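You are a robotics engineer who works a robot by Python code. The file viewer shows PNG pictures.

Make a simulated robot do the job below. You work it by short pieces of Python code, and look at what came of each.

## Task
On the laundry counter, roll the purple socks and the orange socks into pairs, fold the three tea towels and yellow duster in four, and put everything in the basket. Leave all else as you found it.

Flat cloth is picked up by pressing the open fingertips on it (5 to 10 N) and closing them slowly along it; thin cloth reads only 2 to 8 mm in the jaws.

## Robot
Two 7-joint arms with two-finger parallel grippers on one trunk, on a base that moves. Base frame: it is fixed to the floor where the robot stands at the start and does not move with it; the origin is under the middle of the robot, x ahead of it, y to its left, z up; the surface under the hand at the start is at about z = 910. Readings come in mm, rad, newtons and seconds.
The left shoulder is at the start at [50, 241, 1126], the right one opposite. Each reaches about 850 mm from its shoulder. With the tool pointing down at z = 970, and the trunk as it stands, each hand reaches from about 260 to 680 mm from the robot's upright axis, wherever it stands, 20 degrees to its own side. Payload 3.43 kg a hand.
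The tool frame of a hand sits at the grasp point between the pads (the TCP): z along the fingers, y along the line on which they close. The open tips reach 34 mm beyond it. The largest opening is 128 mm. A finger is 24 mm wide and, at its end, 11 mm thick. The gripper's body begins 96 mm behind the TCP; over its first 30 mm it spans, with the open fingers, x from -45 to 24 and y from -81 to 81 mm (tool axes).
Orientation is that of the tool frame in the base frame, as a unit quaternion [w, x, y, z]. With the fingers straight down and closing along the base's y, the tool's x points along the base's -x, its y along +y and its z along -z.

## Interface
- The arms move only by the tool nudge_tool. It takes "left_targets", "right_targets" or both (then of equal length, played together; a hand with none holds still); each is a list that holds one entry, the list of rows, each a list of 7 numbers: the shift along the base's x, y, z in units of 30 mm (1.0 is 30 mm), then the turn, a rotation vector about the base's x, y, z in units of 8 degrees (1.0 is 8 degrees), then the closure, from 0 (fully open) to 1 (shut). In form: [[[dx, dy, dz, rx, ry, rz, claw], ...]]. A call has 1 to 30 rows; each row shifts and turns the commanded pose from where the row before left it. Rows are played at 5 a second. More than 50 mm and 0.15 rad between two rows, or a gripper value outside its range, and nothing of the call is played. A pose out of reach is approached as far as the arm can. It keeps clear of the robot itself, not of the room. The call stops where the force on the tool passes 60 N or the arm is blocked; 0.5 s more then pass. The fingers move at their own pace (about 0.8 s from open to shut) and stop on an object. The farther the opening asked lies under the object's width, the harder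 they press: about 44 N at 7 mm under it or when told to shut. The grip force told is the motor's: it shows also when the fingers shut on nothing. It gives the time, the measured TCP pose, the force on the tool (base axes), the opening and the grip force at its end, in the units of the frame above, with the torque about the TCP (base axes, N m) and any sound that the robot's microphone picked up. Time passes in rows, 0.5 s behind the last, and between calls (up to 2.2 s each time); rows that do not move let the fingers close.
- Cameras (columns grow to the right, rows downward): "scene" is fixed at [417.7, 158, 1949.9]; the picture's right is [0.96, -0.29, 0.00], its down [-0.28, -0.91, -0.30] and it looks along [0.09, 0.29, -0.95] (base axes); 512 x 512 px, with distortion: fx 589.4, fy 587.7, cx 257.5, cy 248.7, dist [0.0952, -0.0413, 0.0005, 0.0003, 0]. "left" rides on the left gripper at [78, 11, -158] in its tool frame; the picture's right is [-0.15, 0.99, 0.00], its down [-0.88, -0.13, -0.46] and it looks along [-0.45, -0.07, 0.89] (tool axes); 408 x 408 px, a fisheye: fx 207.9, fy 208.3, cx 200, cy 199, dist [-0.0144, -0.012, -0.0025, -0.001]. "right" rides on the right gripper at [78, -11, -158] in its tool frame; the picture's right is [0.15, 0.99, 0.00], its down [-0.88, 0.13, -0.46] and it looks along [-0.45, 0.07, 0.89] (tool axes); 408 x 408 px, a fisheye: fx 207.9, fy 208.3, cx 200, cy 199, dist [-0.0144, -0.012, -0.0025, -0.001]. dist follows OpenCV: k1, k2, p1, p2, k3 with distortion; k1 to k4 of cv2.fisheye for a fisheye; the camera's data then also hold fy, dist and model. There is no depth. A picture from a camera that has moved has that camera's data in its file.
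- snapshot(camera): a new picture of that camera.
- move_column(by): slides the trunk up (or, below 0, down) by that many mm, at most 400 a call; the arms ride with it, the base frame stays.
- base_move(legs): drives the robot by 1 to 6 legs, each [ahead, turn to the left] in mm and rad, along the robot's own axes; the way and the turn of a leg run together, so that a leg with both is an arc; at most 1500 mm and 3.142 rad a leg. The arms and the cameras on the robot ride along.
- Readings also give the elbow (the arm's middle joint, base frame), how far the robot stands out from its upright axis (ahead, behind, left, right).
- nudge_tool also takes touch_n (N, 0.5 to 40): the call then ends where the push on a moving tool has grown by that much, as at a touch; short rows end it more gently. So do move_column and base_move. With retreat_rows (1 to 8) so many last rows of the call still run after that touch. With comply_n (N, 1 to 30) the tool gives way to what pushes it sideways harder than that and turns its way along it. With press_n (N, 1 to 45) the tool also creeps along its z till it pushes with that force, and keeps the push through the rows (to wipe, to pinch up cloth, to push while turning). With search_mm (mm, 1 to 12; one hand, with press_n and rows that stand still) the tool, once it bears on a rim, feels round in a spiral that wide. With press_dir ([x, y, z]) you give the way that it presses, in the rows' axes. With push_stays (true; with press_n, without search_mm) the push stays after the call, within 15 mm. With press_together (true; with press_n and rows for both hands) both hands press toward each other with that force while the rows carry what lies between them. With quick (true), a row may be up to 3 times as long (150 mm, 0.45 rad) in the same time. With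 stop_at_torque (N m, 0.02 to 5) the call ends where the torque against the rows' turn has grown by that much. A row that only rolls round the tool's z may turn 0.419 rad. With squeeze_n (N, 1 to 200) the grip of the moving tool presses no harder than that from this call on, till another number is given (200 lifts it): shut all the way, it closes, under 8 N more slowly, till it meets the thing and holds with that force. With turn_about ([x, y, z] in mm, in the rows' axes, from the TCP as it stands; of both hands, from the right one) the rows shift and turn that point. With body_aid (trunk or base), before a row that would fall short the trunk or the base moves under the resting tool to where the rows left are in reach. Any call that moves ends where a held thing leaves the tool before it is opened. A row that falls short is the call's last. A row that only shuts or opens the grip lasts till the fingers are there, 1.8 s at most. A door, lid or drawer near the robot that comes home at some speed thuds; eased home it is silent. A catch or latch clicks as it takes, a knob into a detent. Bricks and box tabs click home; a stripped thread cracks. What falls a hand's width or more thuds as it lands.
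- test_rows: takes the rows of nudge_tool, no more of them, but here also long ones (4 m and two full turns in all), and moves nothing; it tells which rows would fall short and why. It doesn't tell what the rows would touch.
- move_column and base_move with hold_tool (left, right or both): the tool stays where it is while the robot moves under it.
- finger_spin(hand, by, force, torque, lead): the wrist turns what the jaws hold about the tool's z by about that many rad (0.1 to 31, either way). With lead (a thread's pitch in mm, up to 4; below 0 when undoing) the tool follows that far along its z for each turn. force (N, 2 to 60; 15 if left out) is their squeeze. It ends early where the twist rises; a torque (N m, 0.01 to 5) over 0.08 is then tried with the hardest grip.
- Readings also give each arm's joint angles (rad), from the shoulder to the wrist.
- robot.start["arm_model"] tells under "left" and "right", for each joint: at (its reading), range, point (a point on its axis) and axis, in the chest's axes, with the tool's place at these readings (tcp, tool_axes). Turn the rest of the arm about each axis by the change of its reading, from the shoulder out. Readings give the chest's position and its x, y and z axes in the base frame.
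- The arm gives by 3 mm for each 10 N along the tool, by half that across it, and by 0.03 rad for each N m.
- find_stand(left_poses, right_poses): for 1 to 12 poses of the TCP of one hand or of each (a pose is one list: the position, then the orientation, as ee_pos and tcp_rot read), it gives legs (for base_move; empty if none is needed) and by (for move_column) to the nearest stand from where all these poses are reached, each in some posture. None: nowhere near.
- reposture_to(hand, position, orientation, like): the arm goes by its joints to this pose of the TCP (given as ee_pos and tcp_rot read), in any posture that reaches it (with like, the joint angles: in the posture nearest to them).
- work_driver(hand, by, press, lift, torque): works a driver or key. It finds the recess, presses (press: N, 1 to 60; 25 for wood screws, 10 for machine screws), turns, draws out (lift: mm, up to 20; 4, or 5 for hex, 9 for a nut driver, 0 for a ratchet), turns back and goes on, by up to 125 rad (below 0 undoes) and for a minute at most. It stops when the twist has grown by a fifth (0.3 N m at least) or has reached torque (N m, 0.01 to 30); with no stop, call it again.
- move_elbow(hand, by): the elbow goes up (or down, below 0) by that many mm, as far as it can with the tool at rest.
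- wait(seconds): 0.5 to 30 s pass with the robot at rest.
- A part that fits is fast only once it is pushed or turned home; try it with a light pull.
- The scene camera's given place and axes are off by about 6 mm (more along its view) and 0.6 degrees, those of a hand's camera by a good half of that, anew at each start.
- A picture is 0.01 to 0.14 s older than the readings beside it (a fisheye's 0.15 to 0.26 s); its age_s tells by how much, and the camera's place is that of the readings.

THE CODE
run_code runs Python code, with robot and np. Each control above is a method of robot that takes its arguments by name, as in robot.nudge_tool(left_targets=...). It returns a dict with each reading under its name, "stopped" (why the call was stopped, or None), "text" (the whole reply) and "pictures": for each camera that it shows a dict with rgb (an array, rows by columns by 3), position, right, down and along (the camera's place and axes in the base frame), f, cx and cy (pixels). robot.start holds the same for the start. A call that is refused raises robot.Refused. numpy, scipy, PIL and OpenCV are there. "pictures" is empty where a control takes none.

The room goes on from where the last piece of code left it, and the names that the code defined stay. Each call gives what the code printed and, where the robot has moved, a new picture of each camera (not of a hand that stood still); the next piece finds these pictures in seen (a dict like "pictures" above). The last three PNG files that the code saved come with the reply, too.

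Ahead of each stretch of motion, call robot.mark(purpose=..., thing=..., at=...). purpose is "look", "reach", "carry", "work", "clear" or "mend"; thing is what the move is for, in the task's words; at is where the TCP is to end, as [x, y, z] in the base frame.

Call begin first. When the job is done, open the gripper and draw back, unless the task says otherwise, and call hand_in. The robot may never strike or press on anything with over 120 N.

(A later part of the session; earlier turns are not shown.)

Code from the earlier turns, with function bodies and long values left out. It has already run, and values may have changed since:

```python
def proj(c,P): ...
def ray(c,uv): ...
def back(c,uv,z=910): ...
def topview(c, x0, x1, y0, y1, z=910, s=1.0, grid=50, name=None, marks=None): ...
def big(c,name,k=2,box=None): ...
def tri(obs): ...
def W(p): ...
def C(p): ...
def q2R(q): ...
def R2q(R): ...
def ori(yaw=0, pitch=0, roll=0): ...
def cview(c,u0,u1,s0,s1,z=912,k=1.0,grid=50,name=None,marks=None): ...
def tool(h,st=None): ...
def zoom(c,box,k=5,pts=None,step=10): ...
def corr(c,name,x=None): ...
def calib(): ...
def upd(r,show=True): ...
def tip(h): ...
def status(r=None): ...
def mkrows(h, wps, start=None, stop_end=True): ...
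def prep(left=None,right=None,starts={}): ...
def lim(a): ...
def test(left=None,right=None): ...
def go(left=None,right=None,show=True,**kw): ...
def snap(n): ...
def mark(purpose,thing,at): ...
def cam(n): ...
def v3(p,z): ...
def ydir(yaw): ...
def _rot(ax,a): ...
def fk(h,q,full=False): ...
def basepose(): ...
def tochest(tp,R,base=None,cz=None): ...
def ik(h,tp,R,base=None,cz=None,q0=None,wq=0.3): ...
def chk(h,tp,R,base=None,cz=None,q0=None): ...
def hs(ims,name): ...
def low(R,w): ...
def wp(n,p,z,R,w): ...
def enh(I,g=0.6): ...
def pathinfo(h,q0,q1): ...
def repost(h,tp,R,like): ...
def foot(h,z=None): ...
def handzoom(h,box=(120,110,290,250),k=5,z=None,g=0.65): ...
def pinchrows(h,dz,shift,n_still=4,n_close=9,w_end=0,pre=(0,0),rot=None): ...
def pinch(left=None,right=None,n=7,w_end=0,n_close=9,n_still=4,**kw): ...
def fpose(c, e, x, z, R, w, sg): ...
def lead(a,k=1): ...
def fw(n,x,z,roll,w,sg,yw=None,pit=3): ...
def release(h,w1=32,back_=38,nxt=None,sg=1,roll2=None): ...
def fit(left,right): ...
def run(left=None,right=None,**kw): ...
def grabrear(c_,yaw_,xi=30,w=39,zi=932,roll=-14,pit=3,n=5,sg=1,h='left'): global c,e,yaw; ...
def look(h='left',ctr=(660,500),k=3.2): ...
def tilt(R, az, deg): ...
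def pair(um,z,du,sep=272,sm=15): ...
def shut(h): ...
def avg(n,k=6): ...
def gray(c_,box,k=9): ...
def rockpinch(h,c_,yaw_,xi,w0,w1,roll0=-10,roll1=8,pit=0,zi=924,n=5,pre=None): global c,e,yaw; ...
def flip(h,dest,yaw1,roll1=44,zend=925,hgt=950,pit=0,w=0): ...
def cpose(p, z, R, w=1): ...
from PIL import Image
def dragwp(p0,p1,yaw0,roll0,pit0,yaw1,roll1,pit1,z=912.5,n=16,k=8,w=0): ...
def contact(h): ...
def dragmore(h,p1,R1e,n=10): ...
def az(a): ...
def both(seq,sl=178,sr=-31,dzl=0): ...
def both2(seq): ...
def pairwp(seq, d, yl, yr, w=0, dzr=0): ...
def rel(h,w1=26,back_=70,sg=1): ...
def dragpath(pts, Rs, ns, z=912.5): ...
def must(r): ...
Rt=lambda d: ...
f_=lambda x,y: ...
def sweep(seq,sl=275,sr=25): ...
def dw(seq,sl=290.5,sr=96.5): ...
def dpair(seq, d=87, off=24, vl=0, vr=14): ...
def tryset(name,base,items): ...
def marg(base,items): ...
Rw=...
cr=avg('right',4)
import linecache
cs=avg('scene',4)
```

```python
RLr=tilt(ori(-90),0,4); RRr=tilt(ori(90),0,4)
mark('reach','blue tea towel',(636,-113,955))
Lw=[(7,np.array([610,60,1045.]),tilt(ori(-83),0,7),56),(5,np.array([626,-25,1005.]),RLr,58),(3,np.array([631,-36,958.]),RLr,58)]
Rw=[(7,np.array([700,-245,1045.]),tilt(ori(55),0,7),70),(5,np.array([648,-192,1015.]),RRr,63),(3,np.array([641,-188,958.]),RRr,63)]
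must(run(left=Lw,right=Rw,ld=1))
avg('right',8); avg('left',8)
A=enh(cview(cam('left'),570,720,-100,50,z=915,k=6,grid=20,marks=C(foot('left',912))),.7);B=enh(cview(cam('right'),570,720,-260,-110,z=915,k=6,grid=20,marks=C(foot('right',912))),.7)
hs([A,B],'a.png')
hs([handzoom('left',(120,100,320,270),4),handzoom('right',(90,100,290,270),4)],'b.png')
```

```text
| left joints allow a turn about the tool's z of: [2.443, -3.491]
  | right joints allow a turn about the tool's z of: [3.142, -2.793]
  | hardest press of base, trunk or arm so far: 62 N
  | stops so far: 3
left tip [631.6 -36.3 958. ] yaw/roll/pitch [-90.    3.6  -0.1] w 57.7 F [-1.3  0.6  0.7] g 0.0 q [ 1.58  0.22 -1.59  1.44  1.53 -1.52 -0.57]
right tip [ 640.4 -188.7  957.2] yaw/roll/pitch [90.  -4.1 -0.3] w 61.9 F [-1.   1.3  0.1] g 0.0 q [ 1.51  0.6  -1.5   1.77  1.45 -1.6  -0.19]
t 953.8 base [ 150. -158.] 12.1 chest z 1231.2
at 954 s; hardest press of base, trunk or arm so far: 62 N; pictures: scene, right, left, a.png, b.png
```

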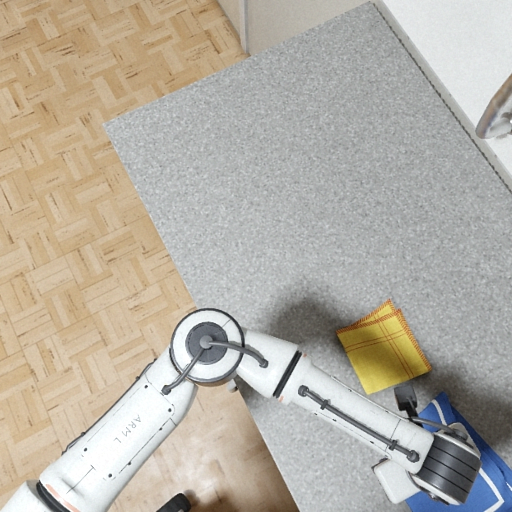

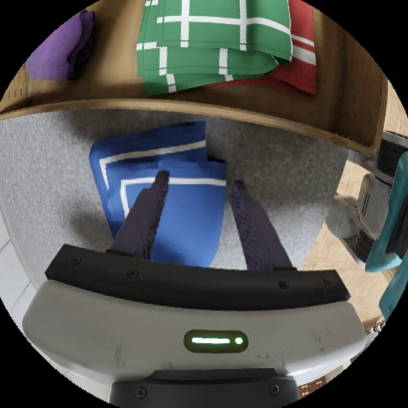

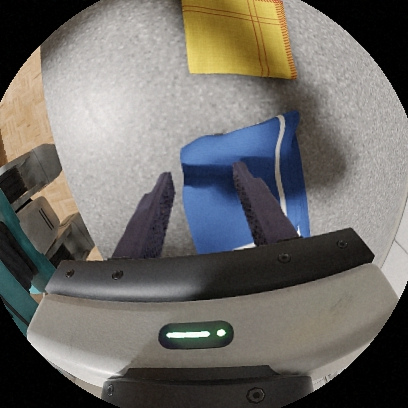

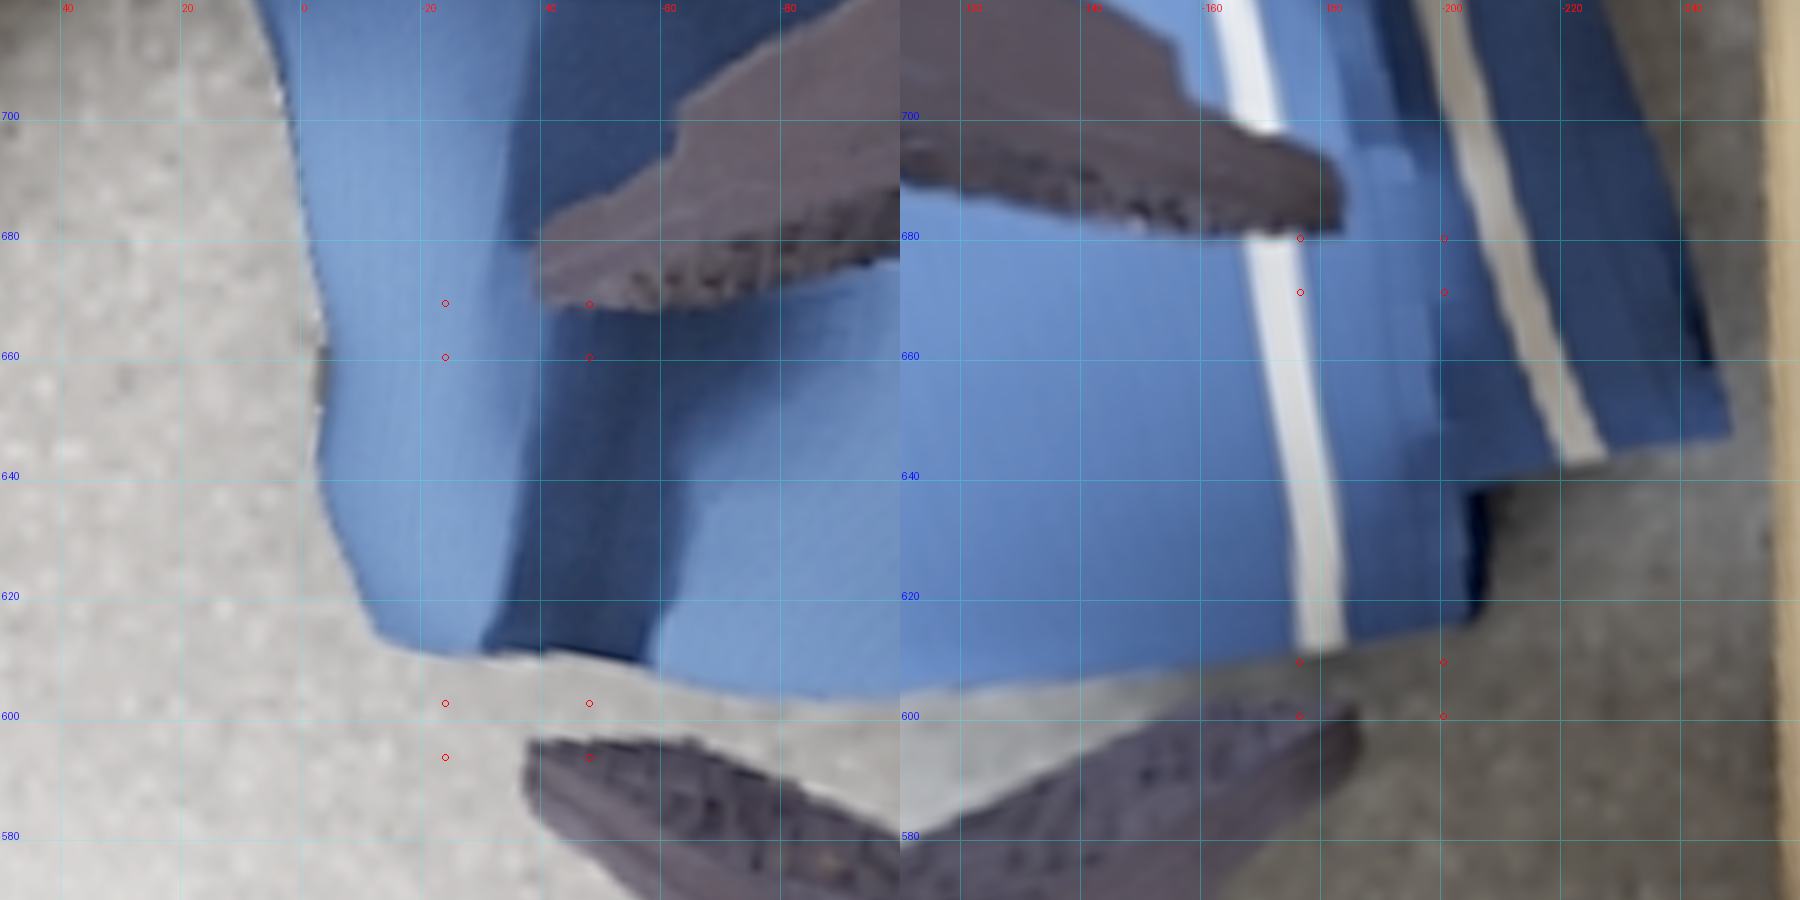

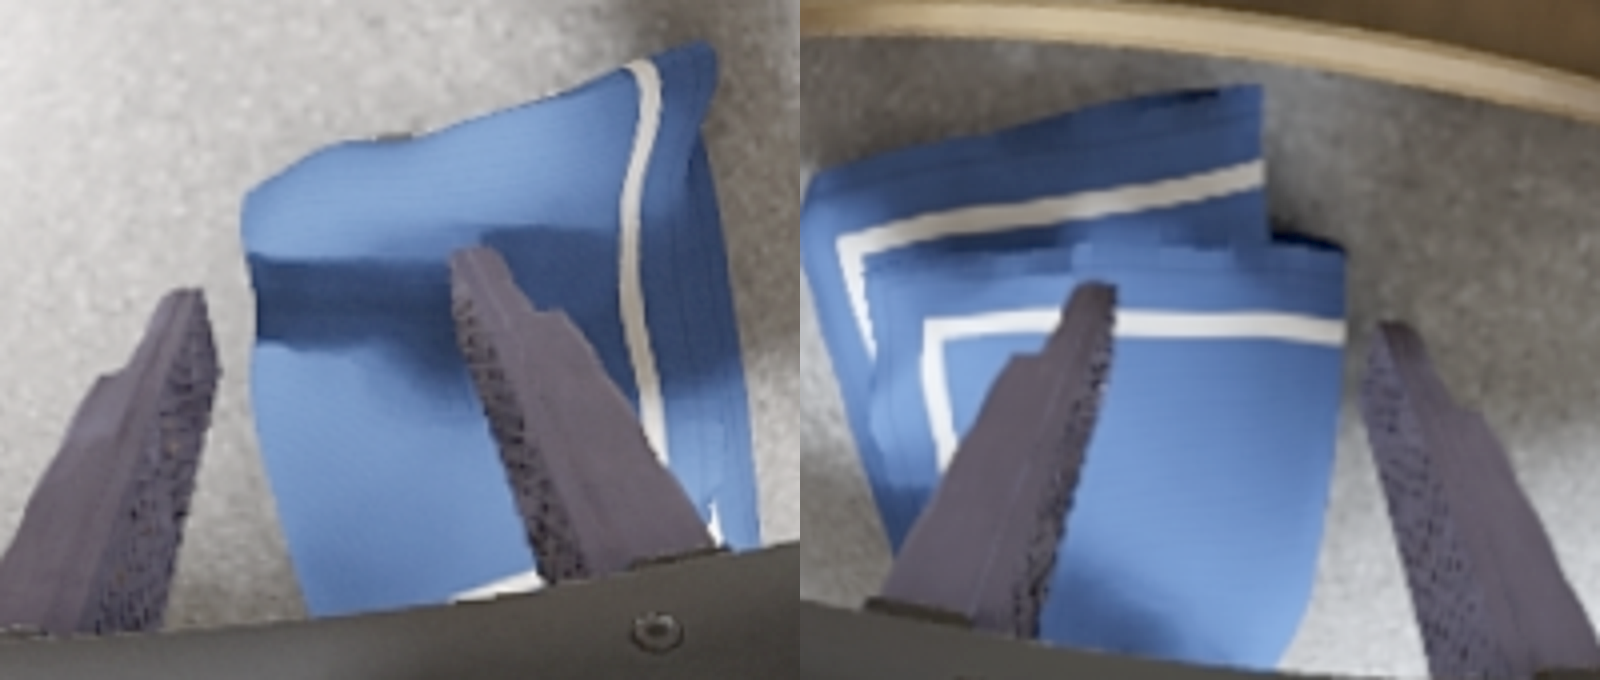

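```python
r=must(run(left=[(5,(632,-34,927),RLr,58)],right=[(5,(636.5,-183,927),RRr,63)],show=False))
mark('work','blue tea towel',(662,-108,914))
r=pinch(left=(-11,tuple(27*az(0))),right=(-11,tuple(29*az(0))),n=7,n_still=4,n_close=11)
avg('right',8); avg('left',8)
hs([handzoom('left',(140,100,340,270),4),handzoom('right',(70,100,270,270),4)],'b.png')
```

```text
| left joints allow a turn about the tool's z of: [2.269, -3.665]
  | right joints allow a turn about the tool's z of: [3.316, -2.618]
  | hardest press of base, trunk or arm so far: 62 N
  | stops so far: 3
left tip [658.1 -34.6 915.5] yaw/roll/pitch [-90.3   4.4   0.3] w 5.7 F [-2.6  1.1  6.8] g 7.0 q [ 1.5   0.18 -1.61  1.31  1.46 -1.44 -0.66]
right tip [ 665.1 -180.7  919.3] yaw/roll/pitch [90.1 -4.1  0.7] w 6.5 F [-3.   1.7  8.7] g 18.4 q [ 1.43  0.56 -1.52  1.65  1.39 -1.52 -0.27]
t 959.4 base [ 150. -158.] 12.1 chest z 1231.2
at 959 s; hardest press of base, trunk or arm so far: 62 N; pictures: scene, right, left, b.png
```

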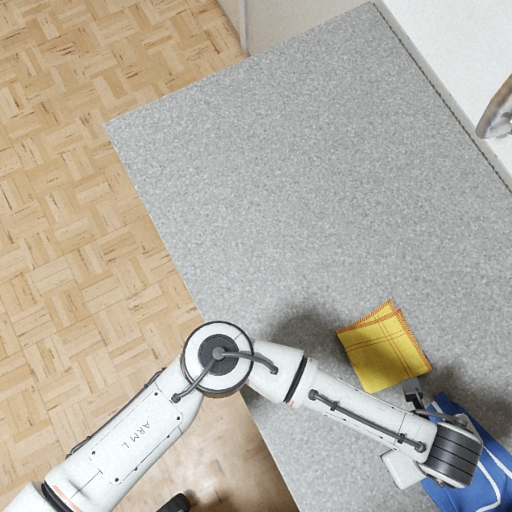

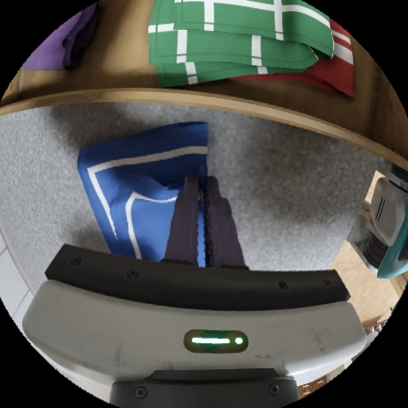

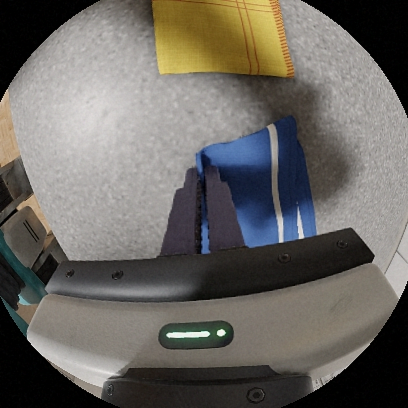

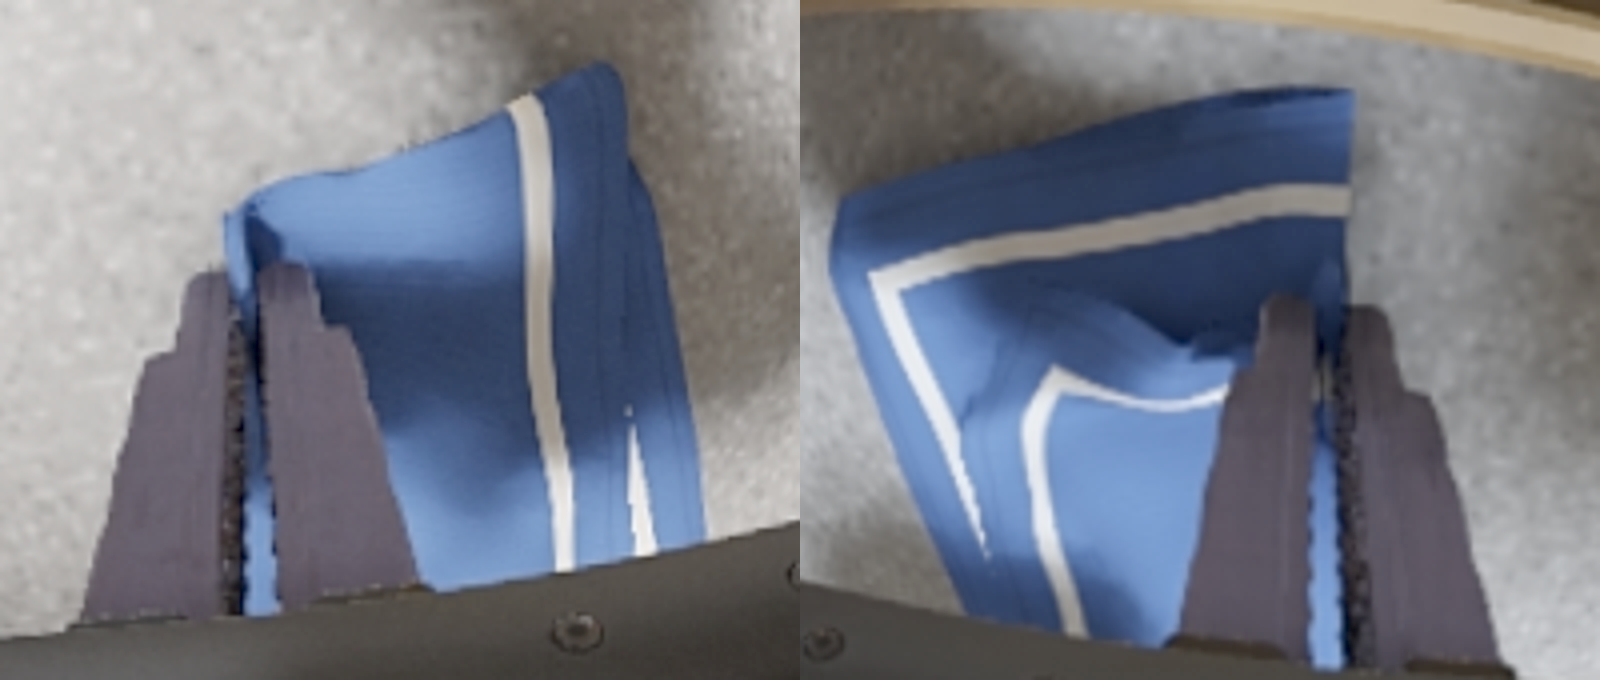

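```python
mark('carry','blue tea towel',(675,-108,990))
r=must(run(left=[(3,(659,-34.5,934),RLr,0),(4,(668,-34.5,970),RLr,0)],right=[(3,(666,-181,936),RRr,0),(4,(675,-181,970),RRr,0)]))
avg('right',8); avg('left',8)
hs([handzoom('left',(140,100,340,270),4),handzoom('right',(70,100,270,270),4)],'b.png')
```

```text
| left joints allow a turn about the tool's z of: [2.269, -3.665]
  | right joints allow a turn about the tool's z of: [3.316, -2.618]
  | hardest press of base, trunk or arm so far: 62 N
  | stops so far: 3
left tip [669.1 -33.6 965.8] yaw/roll/pitch [-89.8   3.5  -0.1] w 3.4 F [-0.8 -0.1 -1.5] g 44.5 q [ 1.57  0.15 -1.55  1.24  1.52 -1.55 -0.7 ]
right tip [ 676.5 -182.8  965.8] yaw/roll/pitch [89.8 -3.7 -0.4] w 3.6 F [-1.2  1.7 -1.4] g 44.2 q [ 1.51  0.55 -1.47  1.6   1.46 -1.62 -0.3 ]
t 961.2 base [ 150. -158.] 12.1 chest z 1231.2
at 961 s; hardest press of base, trunk or arm so far: 62 N; pictures: scene, right, left, b.png
```

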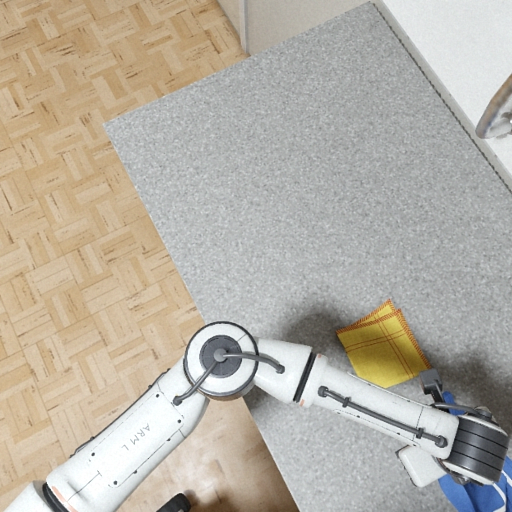

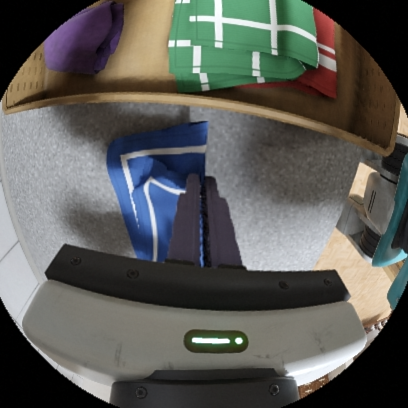

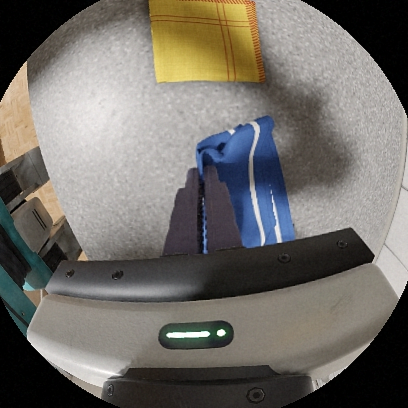

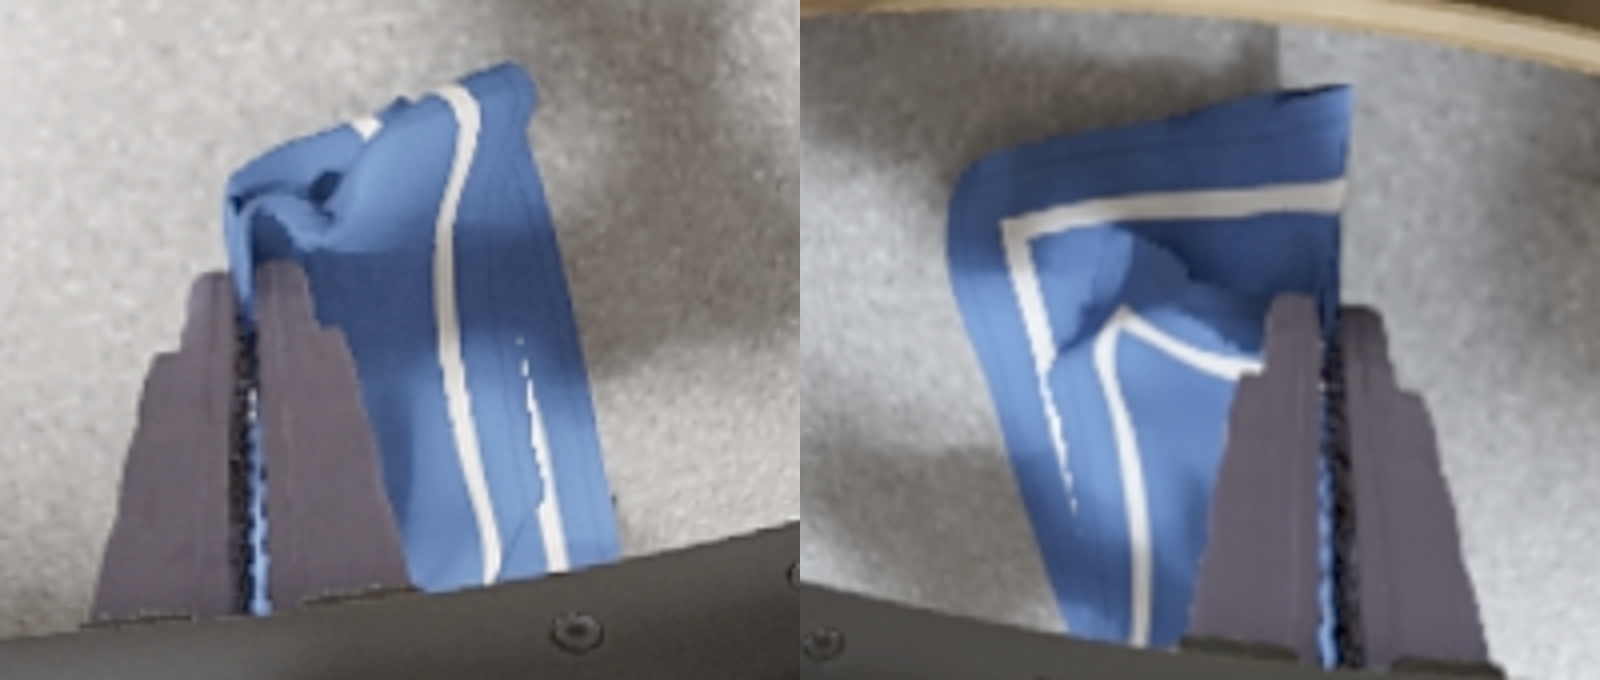

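```python
d=149
Lw,Rw=pairwp([(6,675,-104,1050,92,5,6),(5,660,-92,1115,106,10,10),(5,640,-75,1155,124,13,14)],d,-180,0)
mark('carry','blue tea towel',(610,-360,1155))
r=must(run(left=Lw,right=Rw))
avg('right',6); avg('left',6)
hs([handzoom('left',(110,70,290,270),4),handzoom('right',(110,70,290,270),4)],'a.png')
```

```text
| left joints allow a turn about the tool's z of: [3.142, -2.793]
  | right joints allow a turn about the tool's z of: [3.84, -2.094]
  | hardest press of base, trunk or arm so far: 62 N
  | stops so far: 3
left tip [ 598.4  -12.9 1155. ] yaw/roll/pitch [-55.7  13.3   5. ] w 3.1 F [ 1.  -0.7 -0.8] g 43.9 q [ 1.91  0.33 -1.39  1.64  1.67 -1.78  0.13]
right tip [ 681.1 -136.6 1155.3] yaw/roll/pitch [124.7 -13.3  -5.2] w 3.6 F [-2.6 -0.1 -1.2] g 44.0 q [ 1.87  0.42 -1.39  1.52  1.61 -1.77 -0.84]
t 964.8 base [ 150. -158.] 12.1 chest z 1232.3
at 966 s; hardest press of base, trunk or arm so far: 62 N; pictures: scene, right, left, a.png
```

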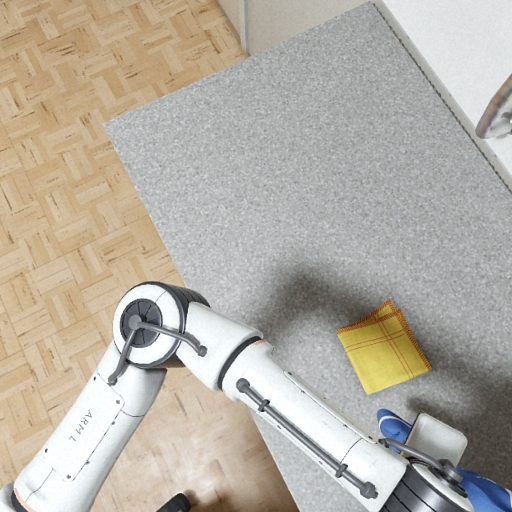

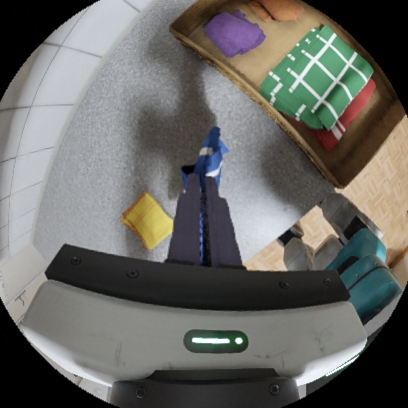

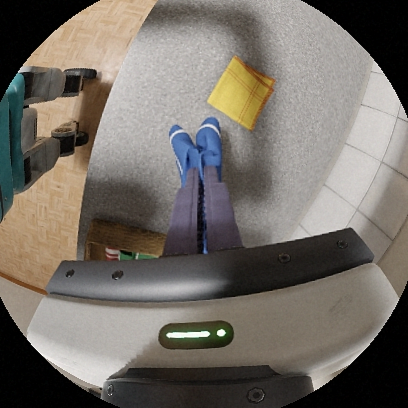

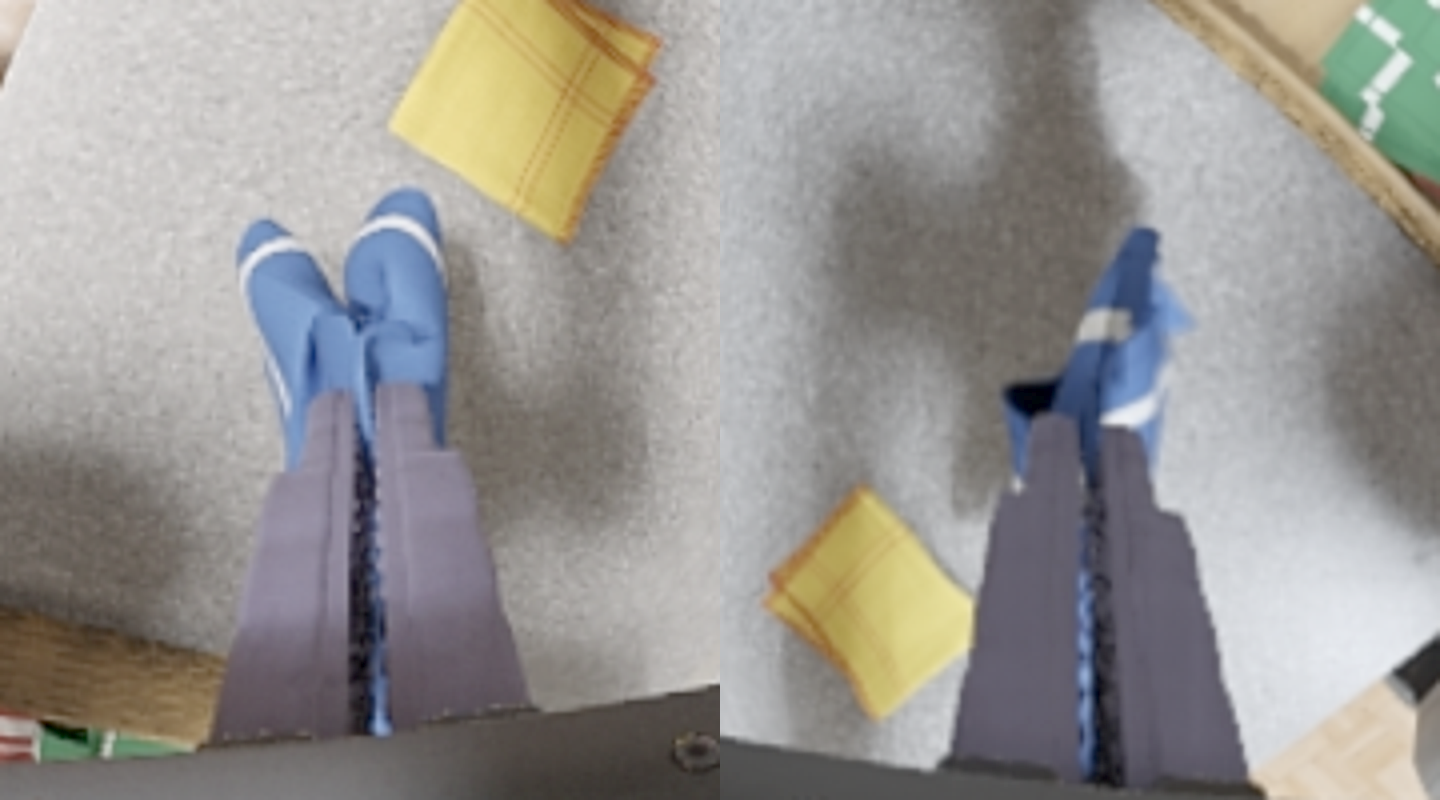

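```python
r=must(upd(robot.base_move(legs=[[0,float(np.radians(-24-basepose()[2]))]])))
avg('right',6); avg('left',6)
hs([Image.fromarray(cam(h)['rgb']).resize((816,816),Image.BICUBIC) for h in('left','right')],'b.png')
```

```text
| hardest press of base, trunk or arm so far: 62 N
  | stops so far: 3
left tip [ 595.7 -307.7 1154.9] yaw/roll/pitch [-92.1  13.4   5.1] w 3.4 F [ 0.5 -1.4 -0.7] g 44.6 q [ 1.91  0.33 -1.39  1.65  1.67 -1.78  0.14]
right tip [ 588.  -456.2 1154.2] yaw/roll/pitch [ 88.4 -13.2  -5.3] w 3.6 F [-1.2  1.8 -0.1] g 43.8 q [ 1.87  0.43 -1.39  1.53  1.61 -1.77 -0.84]
t 968.5 base [ 150. -156.] -24.0 chest z 1232.3
at 970 s; hardest press of base, trunk or arm so far: 62 N; pictures: scene, right, left, b.png
```

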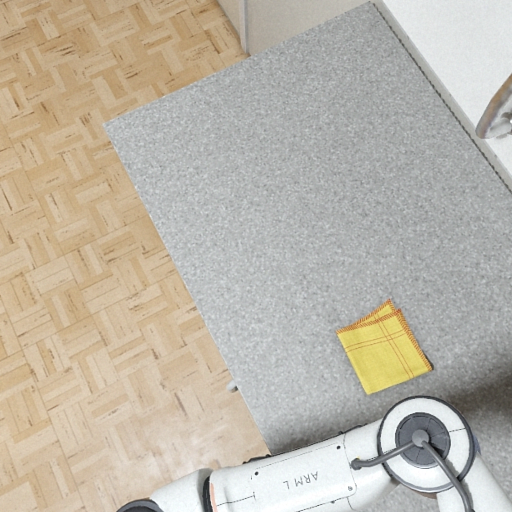

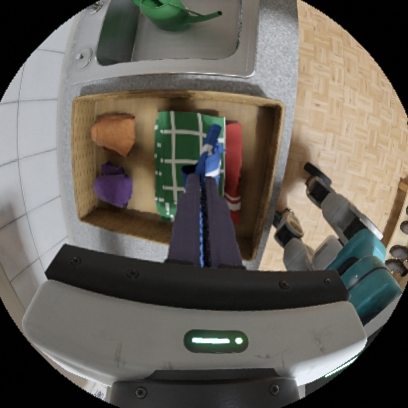

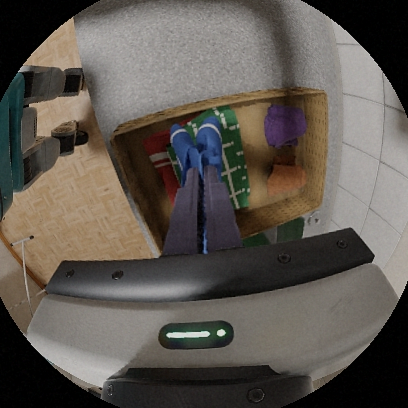

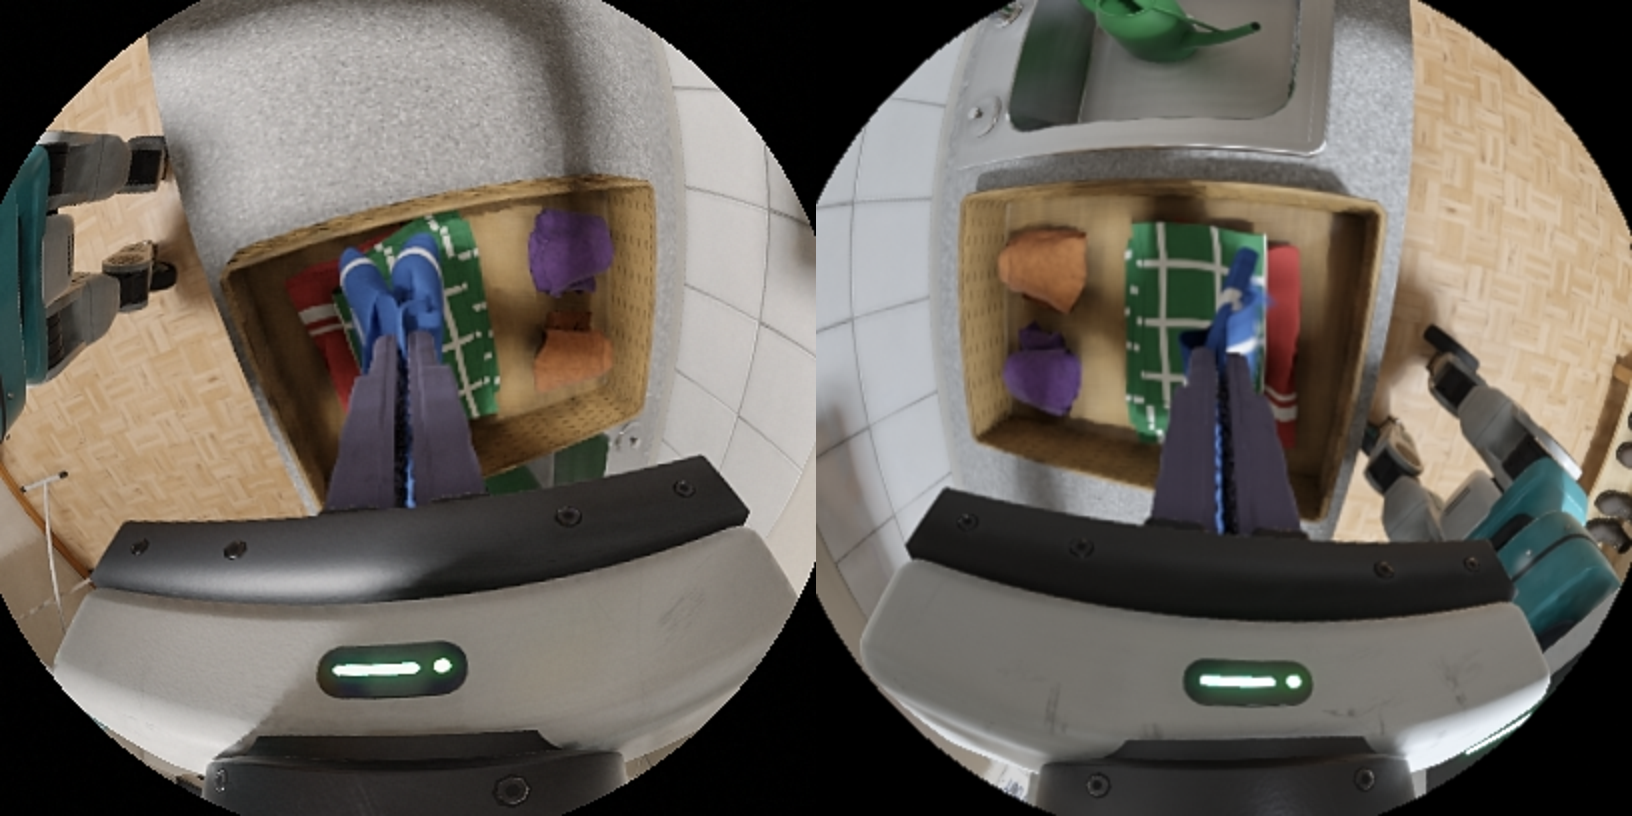

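```python
d=149; S=-413
Lw,Rw=pairwp([(5,690,-405,1145,89,-10,18),(6,764,S,1095,90,0,24)],d,-180,0)
mark('carry','blue tea towel',(616,S,958))
r=must(run(left=Lw,right=Rw,show=False))
seq=[(3,756,S,1062,90,0,24),(2,736,S,1047,90,0,24),(3,703,S,1030,90,0,23),(3,672,S,1008,90,0,22),(3,648,S,984,90,0,21),(3,630,S,966,90,0,20),(3,615,S,958,90,0,20)]
Lw,Rw=pairwp(seq,d,-180,0)
r=must(run(left=Lw,right=Rw))
avg('right',6); avg('left',6)
hs([handzoom('left',(120,70,370,280),4),handzoom('right',(50,80,280,290),4)],'b.png')
```

```text
| left joints allow a turn about the tool's z of: [3.316, -2.967]
  | right joints allow a turn about the tool's z of: [4.014, -2.094]
  | hardest press of base, trunk or arm so far: 62 N
  | stops so far: 3
left tip [ 614.5 -337.8  958.5] yaw/roll/pitch [-89.7  20.1  -0.1] w 3.1 F [-0.2 -0.3 -0.1] g 44.3 q [ 1.62  0.18 -1.69  1.64  1.28 -1.57  0.33]
right tip [ 615.2 -487.2  958.4] yaw/roll/pitch [ 89.9 -20.2  -0. ] w 3.6 F [ 1.2  1.8 -0.8] g 44.3 q [ 1.49  0.62 -1.52  1.7   1.28 -1.3  -0.88]
t 977.2 base [ 150. -156.] -24.0 chest z 1231.1
at 977 s; hardest press of base, trunk or arm so far: 62 N; pictures: scene, right, left, b.png
```

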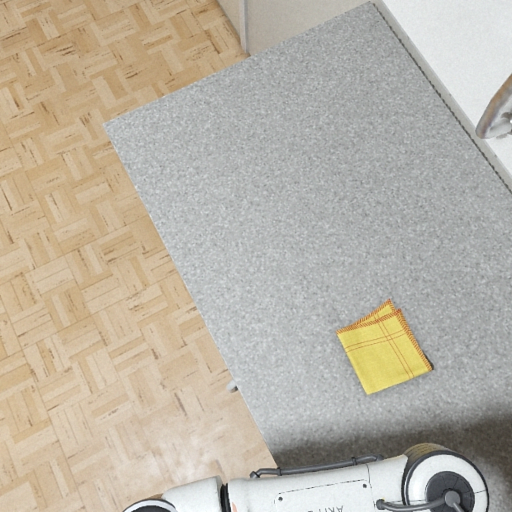

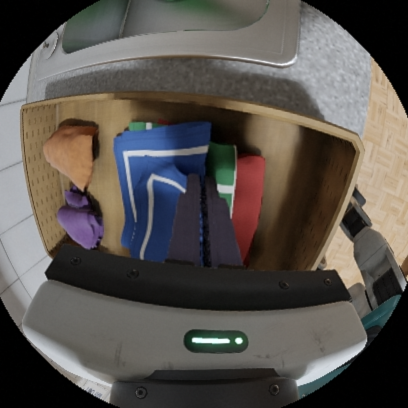

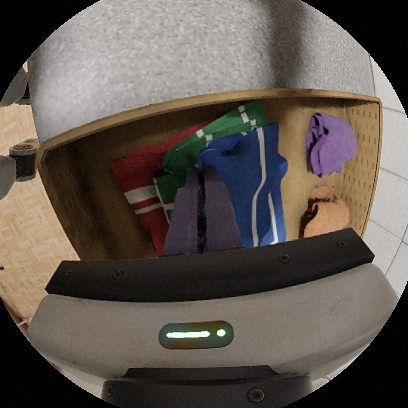

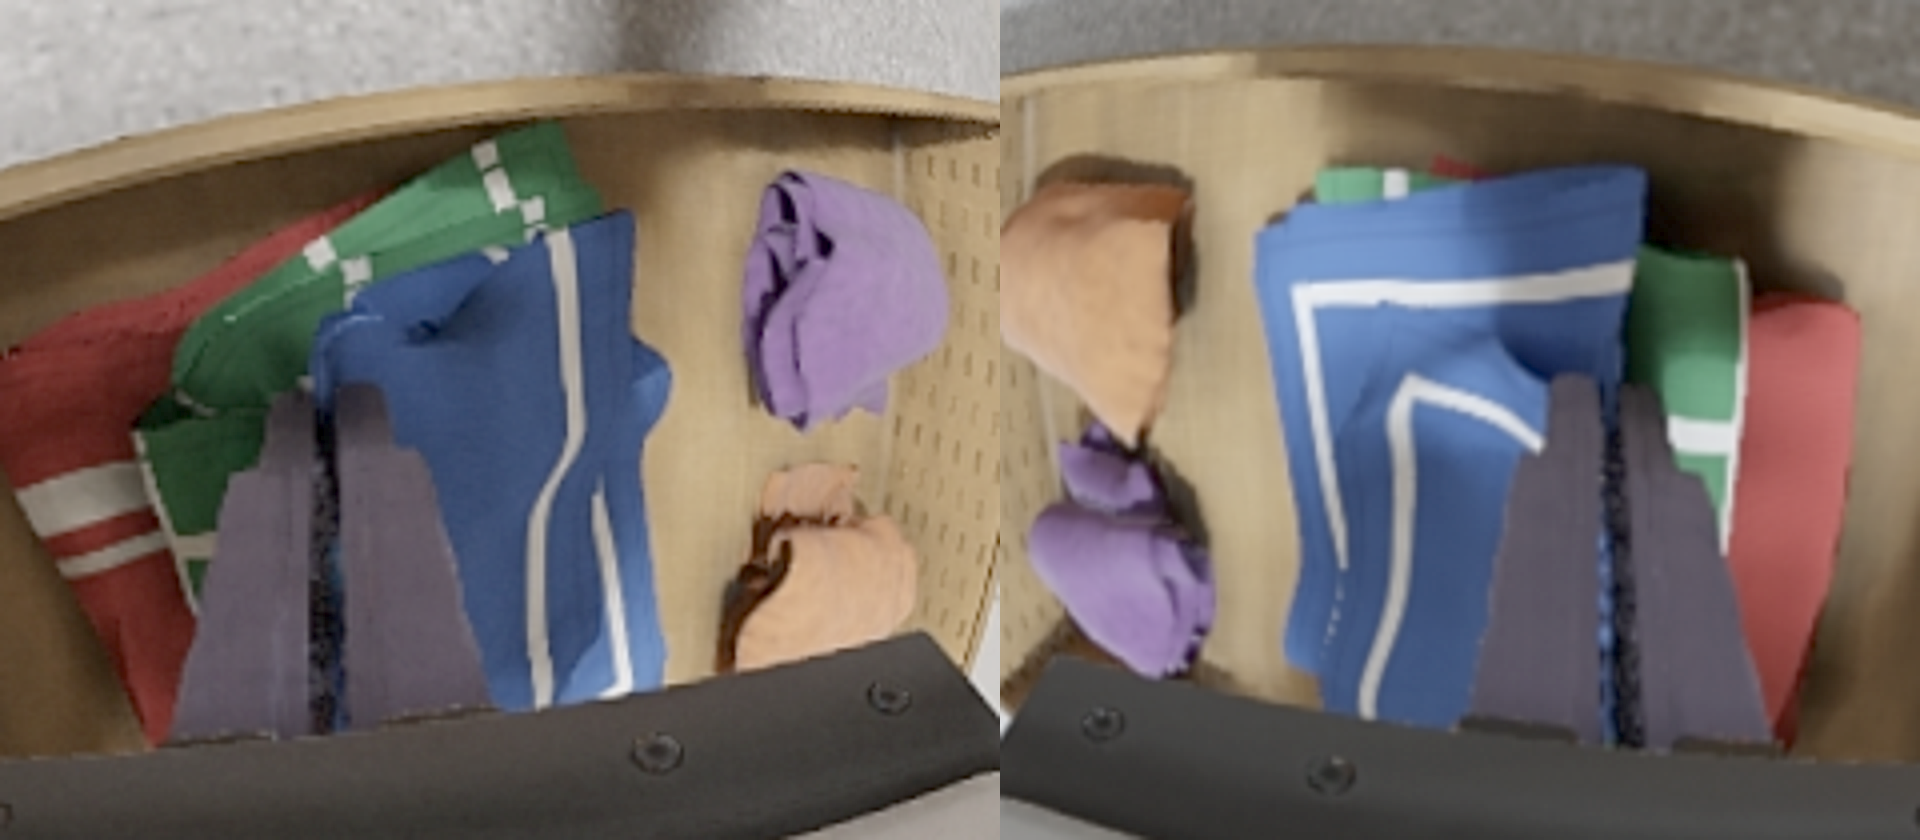

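```python
hs([enh(cview(cam('left'),560,800,-500,-260,z=940,k=3.8),.6),enh(cview(cam('right'),560,800,-580,-340,z=940,k=3.8),.6)],'a.png')
enh(handzoom('left',(180,105,310,255),7),.8).save('b.png')
```

```text
at 977 s; hardest press of base, trunk or arm so far: 62 N; pictures: a.png, b.png
```

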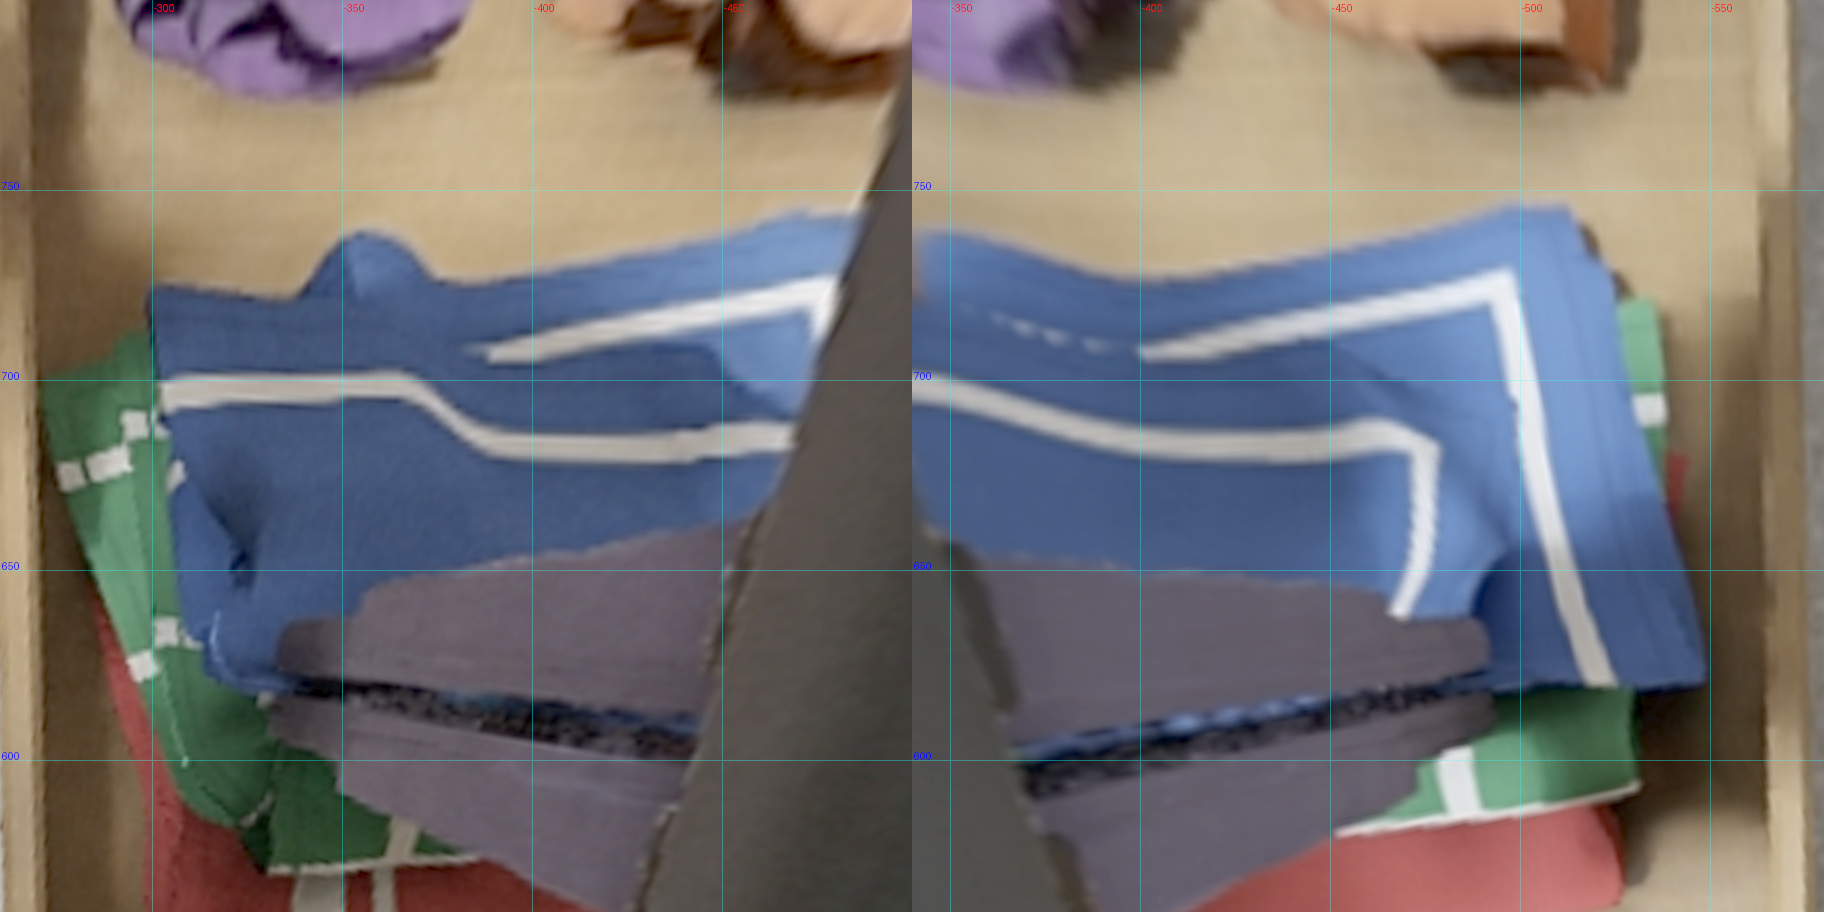

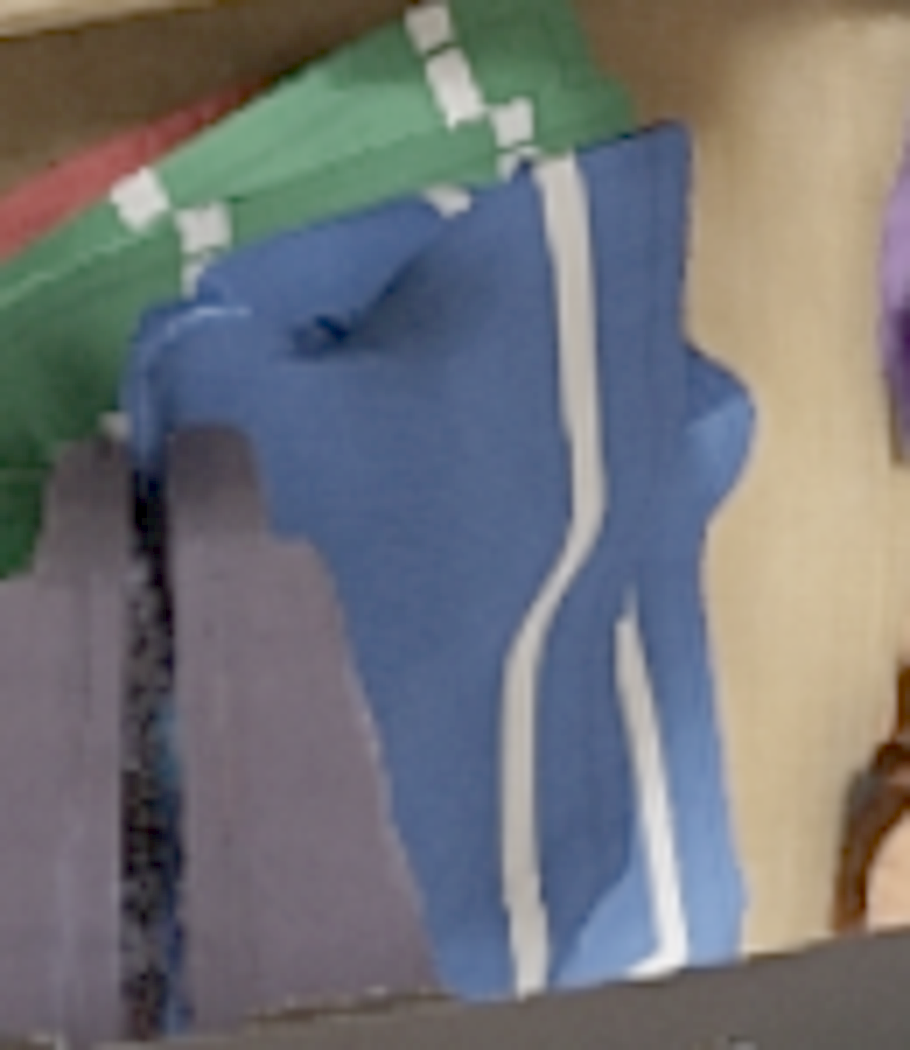

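```python
mark('clear','blue tea towel',(560,-315,1075))
Lw=rel('left',26,60,1); Rw=rel('right',26,60,-1)
a=Lw[0][1]; b=Rw[0][1]
print(a,b)
Lw=[Lw[0],(3,a+[-14,0,24],None,28),(3,a+[-40,0,55],None,30),(4,np.array([550,-325,1075.]),tilt(ori(-90),0,14),40)]
Rw=[Rw[0],(3,b+[-14,0,24],None,28),(3,b+[-40,0,55],None,30),(4,np.array([550,-490,1075.]),tilt(ori(90),0,14),40)]
must(run(left=Lw,right=Rw,ld=1))
avg('right',8); avg('left',8)
hs([enh(cview(cam('left'),500,800,-580,-260,z=945,k=3,grid=50),.7),enh(cview(cam('right'),500,800,-580,-260,z=945,k=3,grid=50),.7)],'a.png')
hs([handzoom('left',(150,90,350,270),4),handzoom('right',(60,90,260,270),4)],'b.png')
```

```text
[ 625.21695709 -337.77680783  963.39364802] [ 625.68012751 -487.25982092  963.26065077]
  | left joints allow a turn about the tool's z of: [3.316, -2.618]
  | right joints allow a turn about the tool's z of: [3.84, -2.094]
  | hardest press of base, trunk or arm so far: 62 N
  | stops so far: 3
left tip [ 550.5 -325.1 1075.3] yaw/roll/pitch [-90.1  14.2  -0.1] w 40.3 F [ 0.   1.1 -1.6] g 0.0 q [ 1.81  0.19 -1.49  1.72  1.59 -1.75  0.37]
right tip [ 550.2 -490.1 1075. ] yaw/roll/pitch [ 89.9 -14.   -0. ] w 40.8 F [ 0.8 -0.2  0.4] g 0.0 q [ 1.7   0.69 -1.4   1.79  1.57 -1.6  -0.88]
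t 980.9 base [ 150. -156.] -24.0 chest z 1232.3
at 981 s; hardest press of base, trunk or arm so far: 62 N; pictures: scene, right, left, a.png, b.png
```

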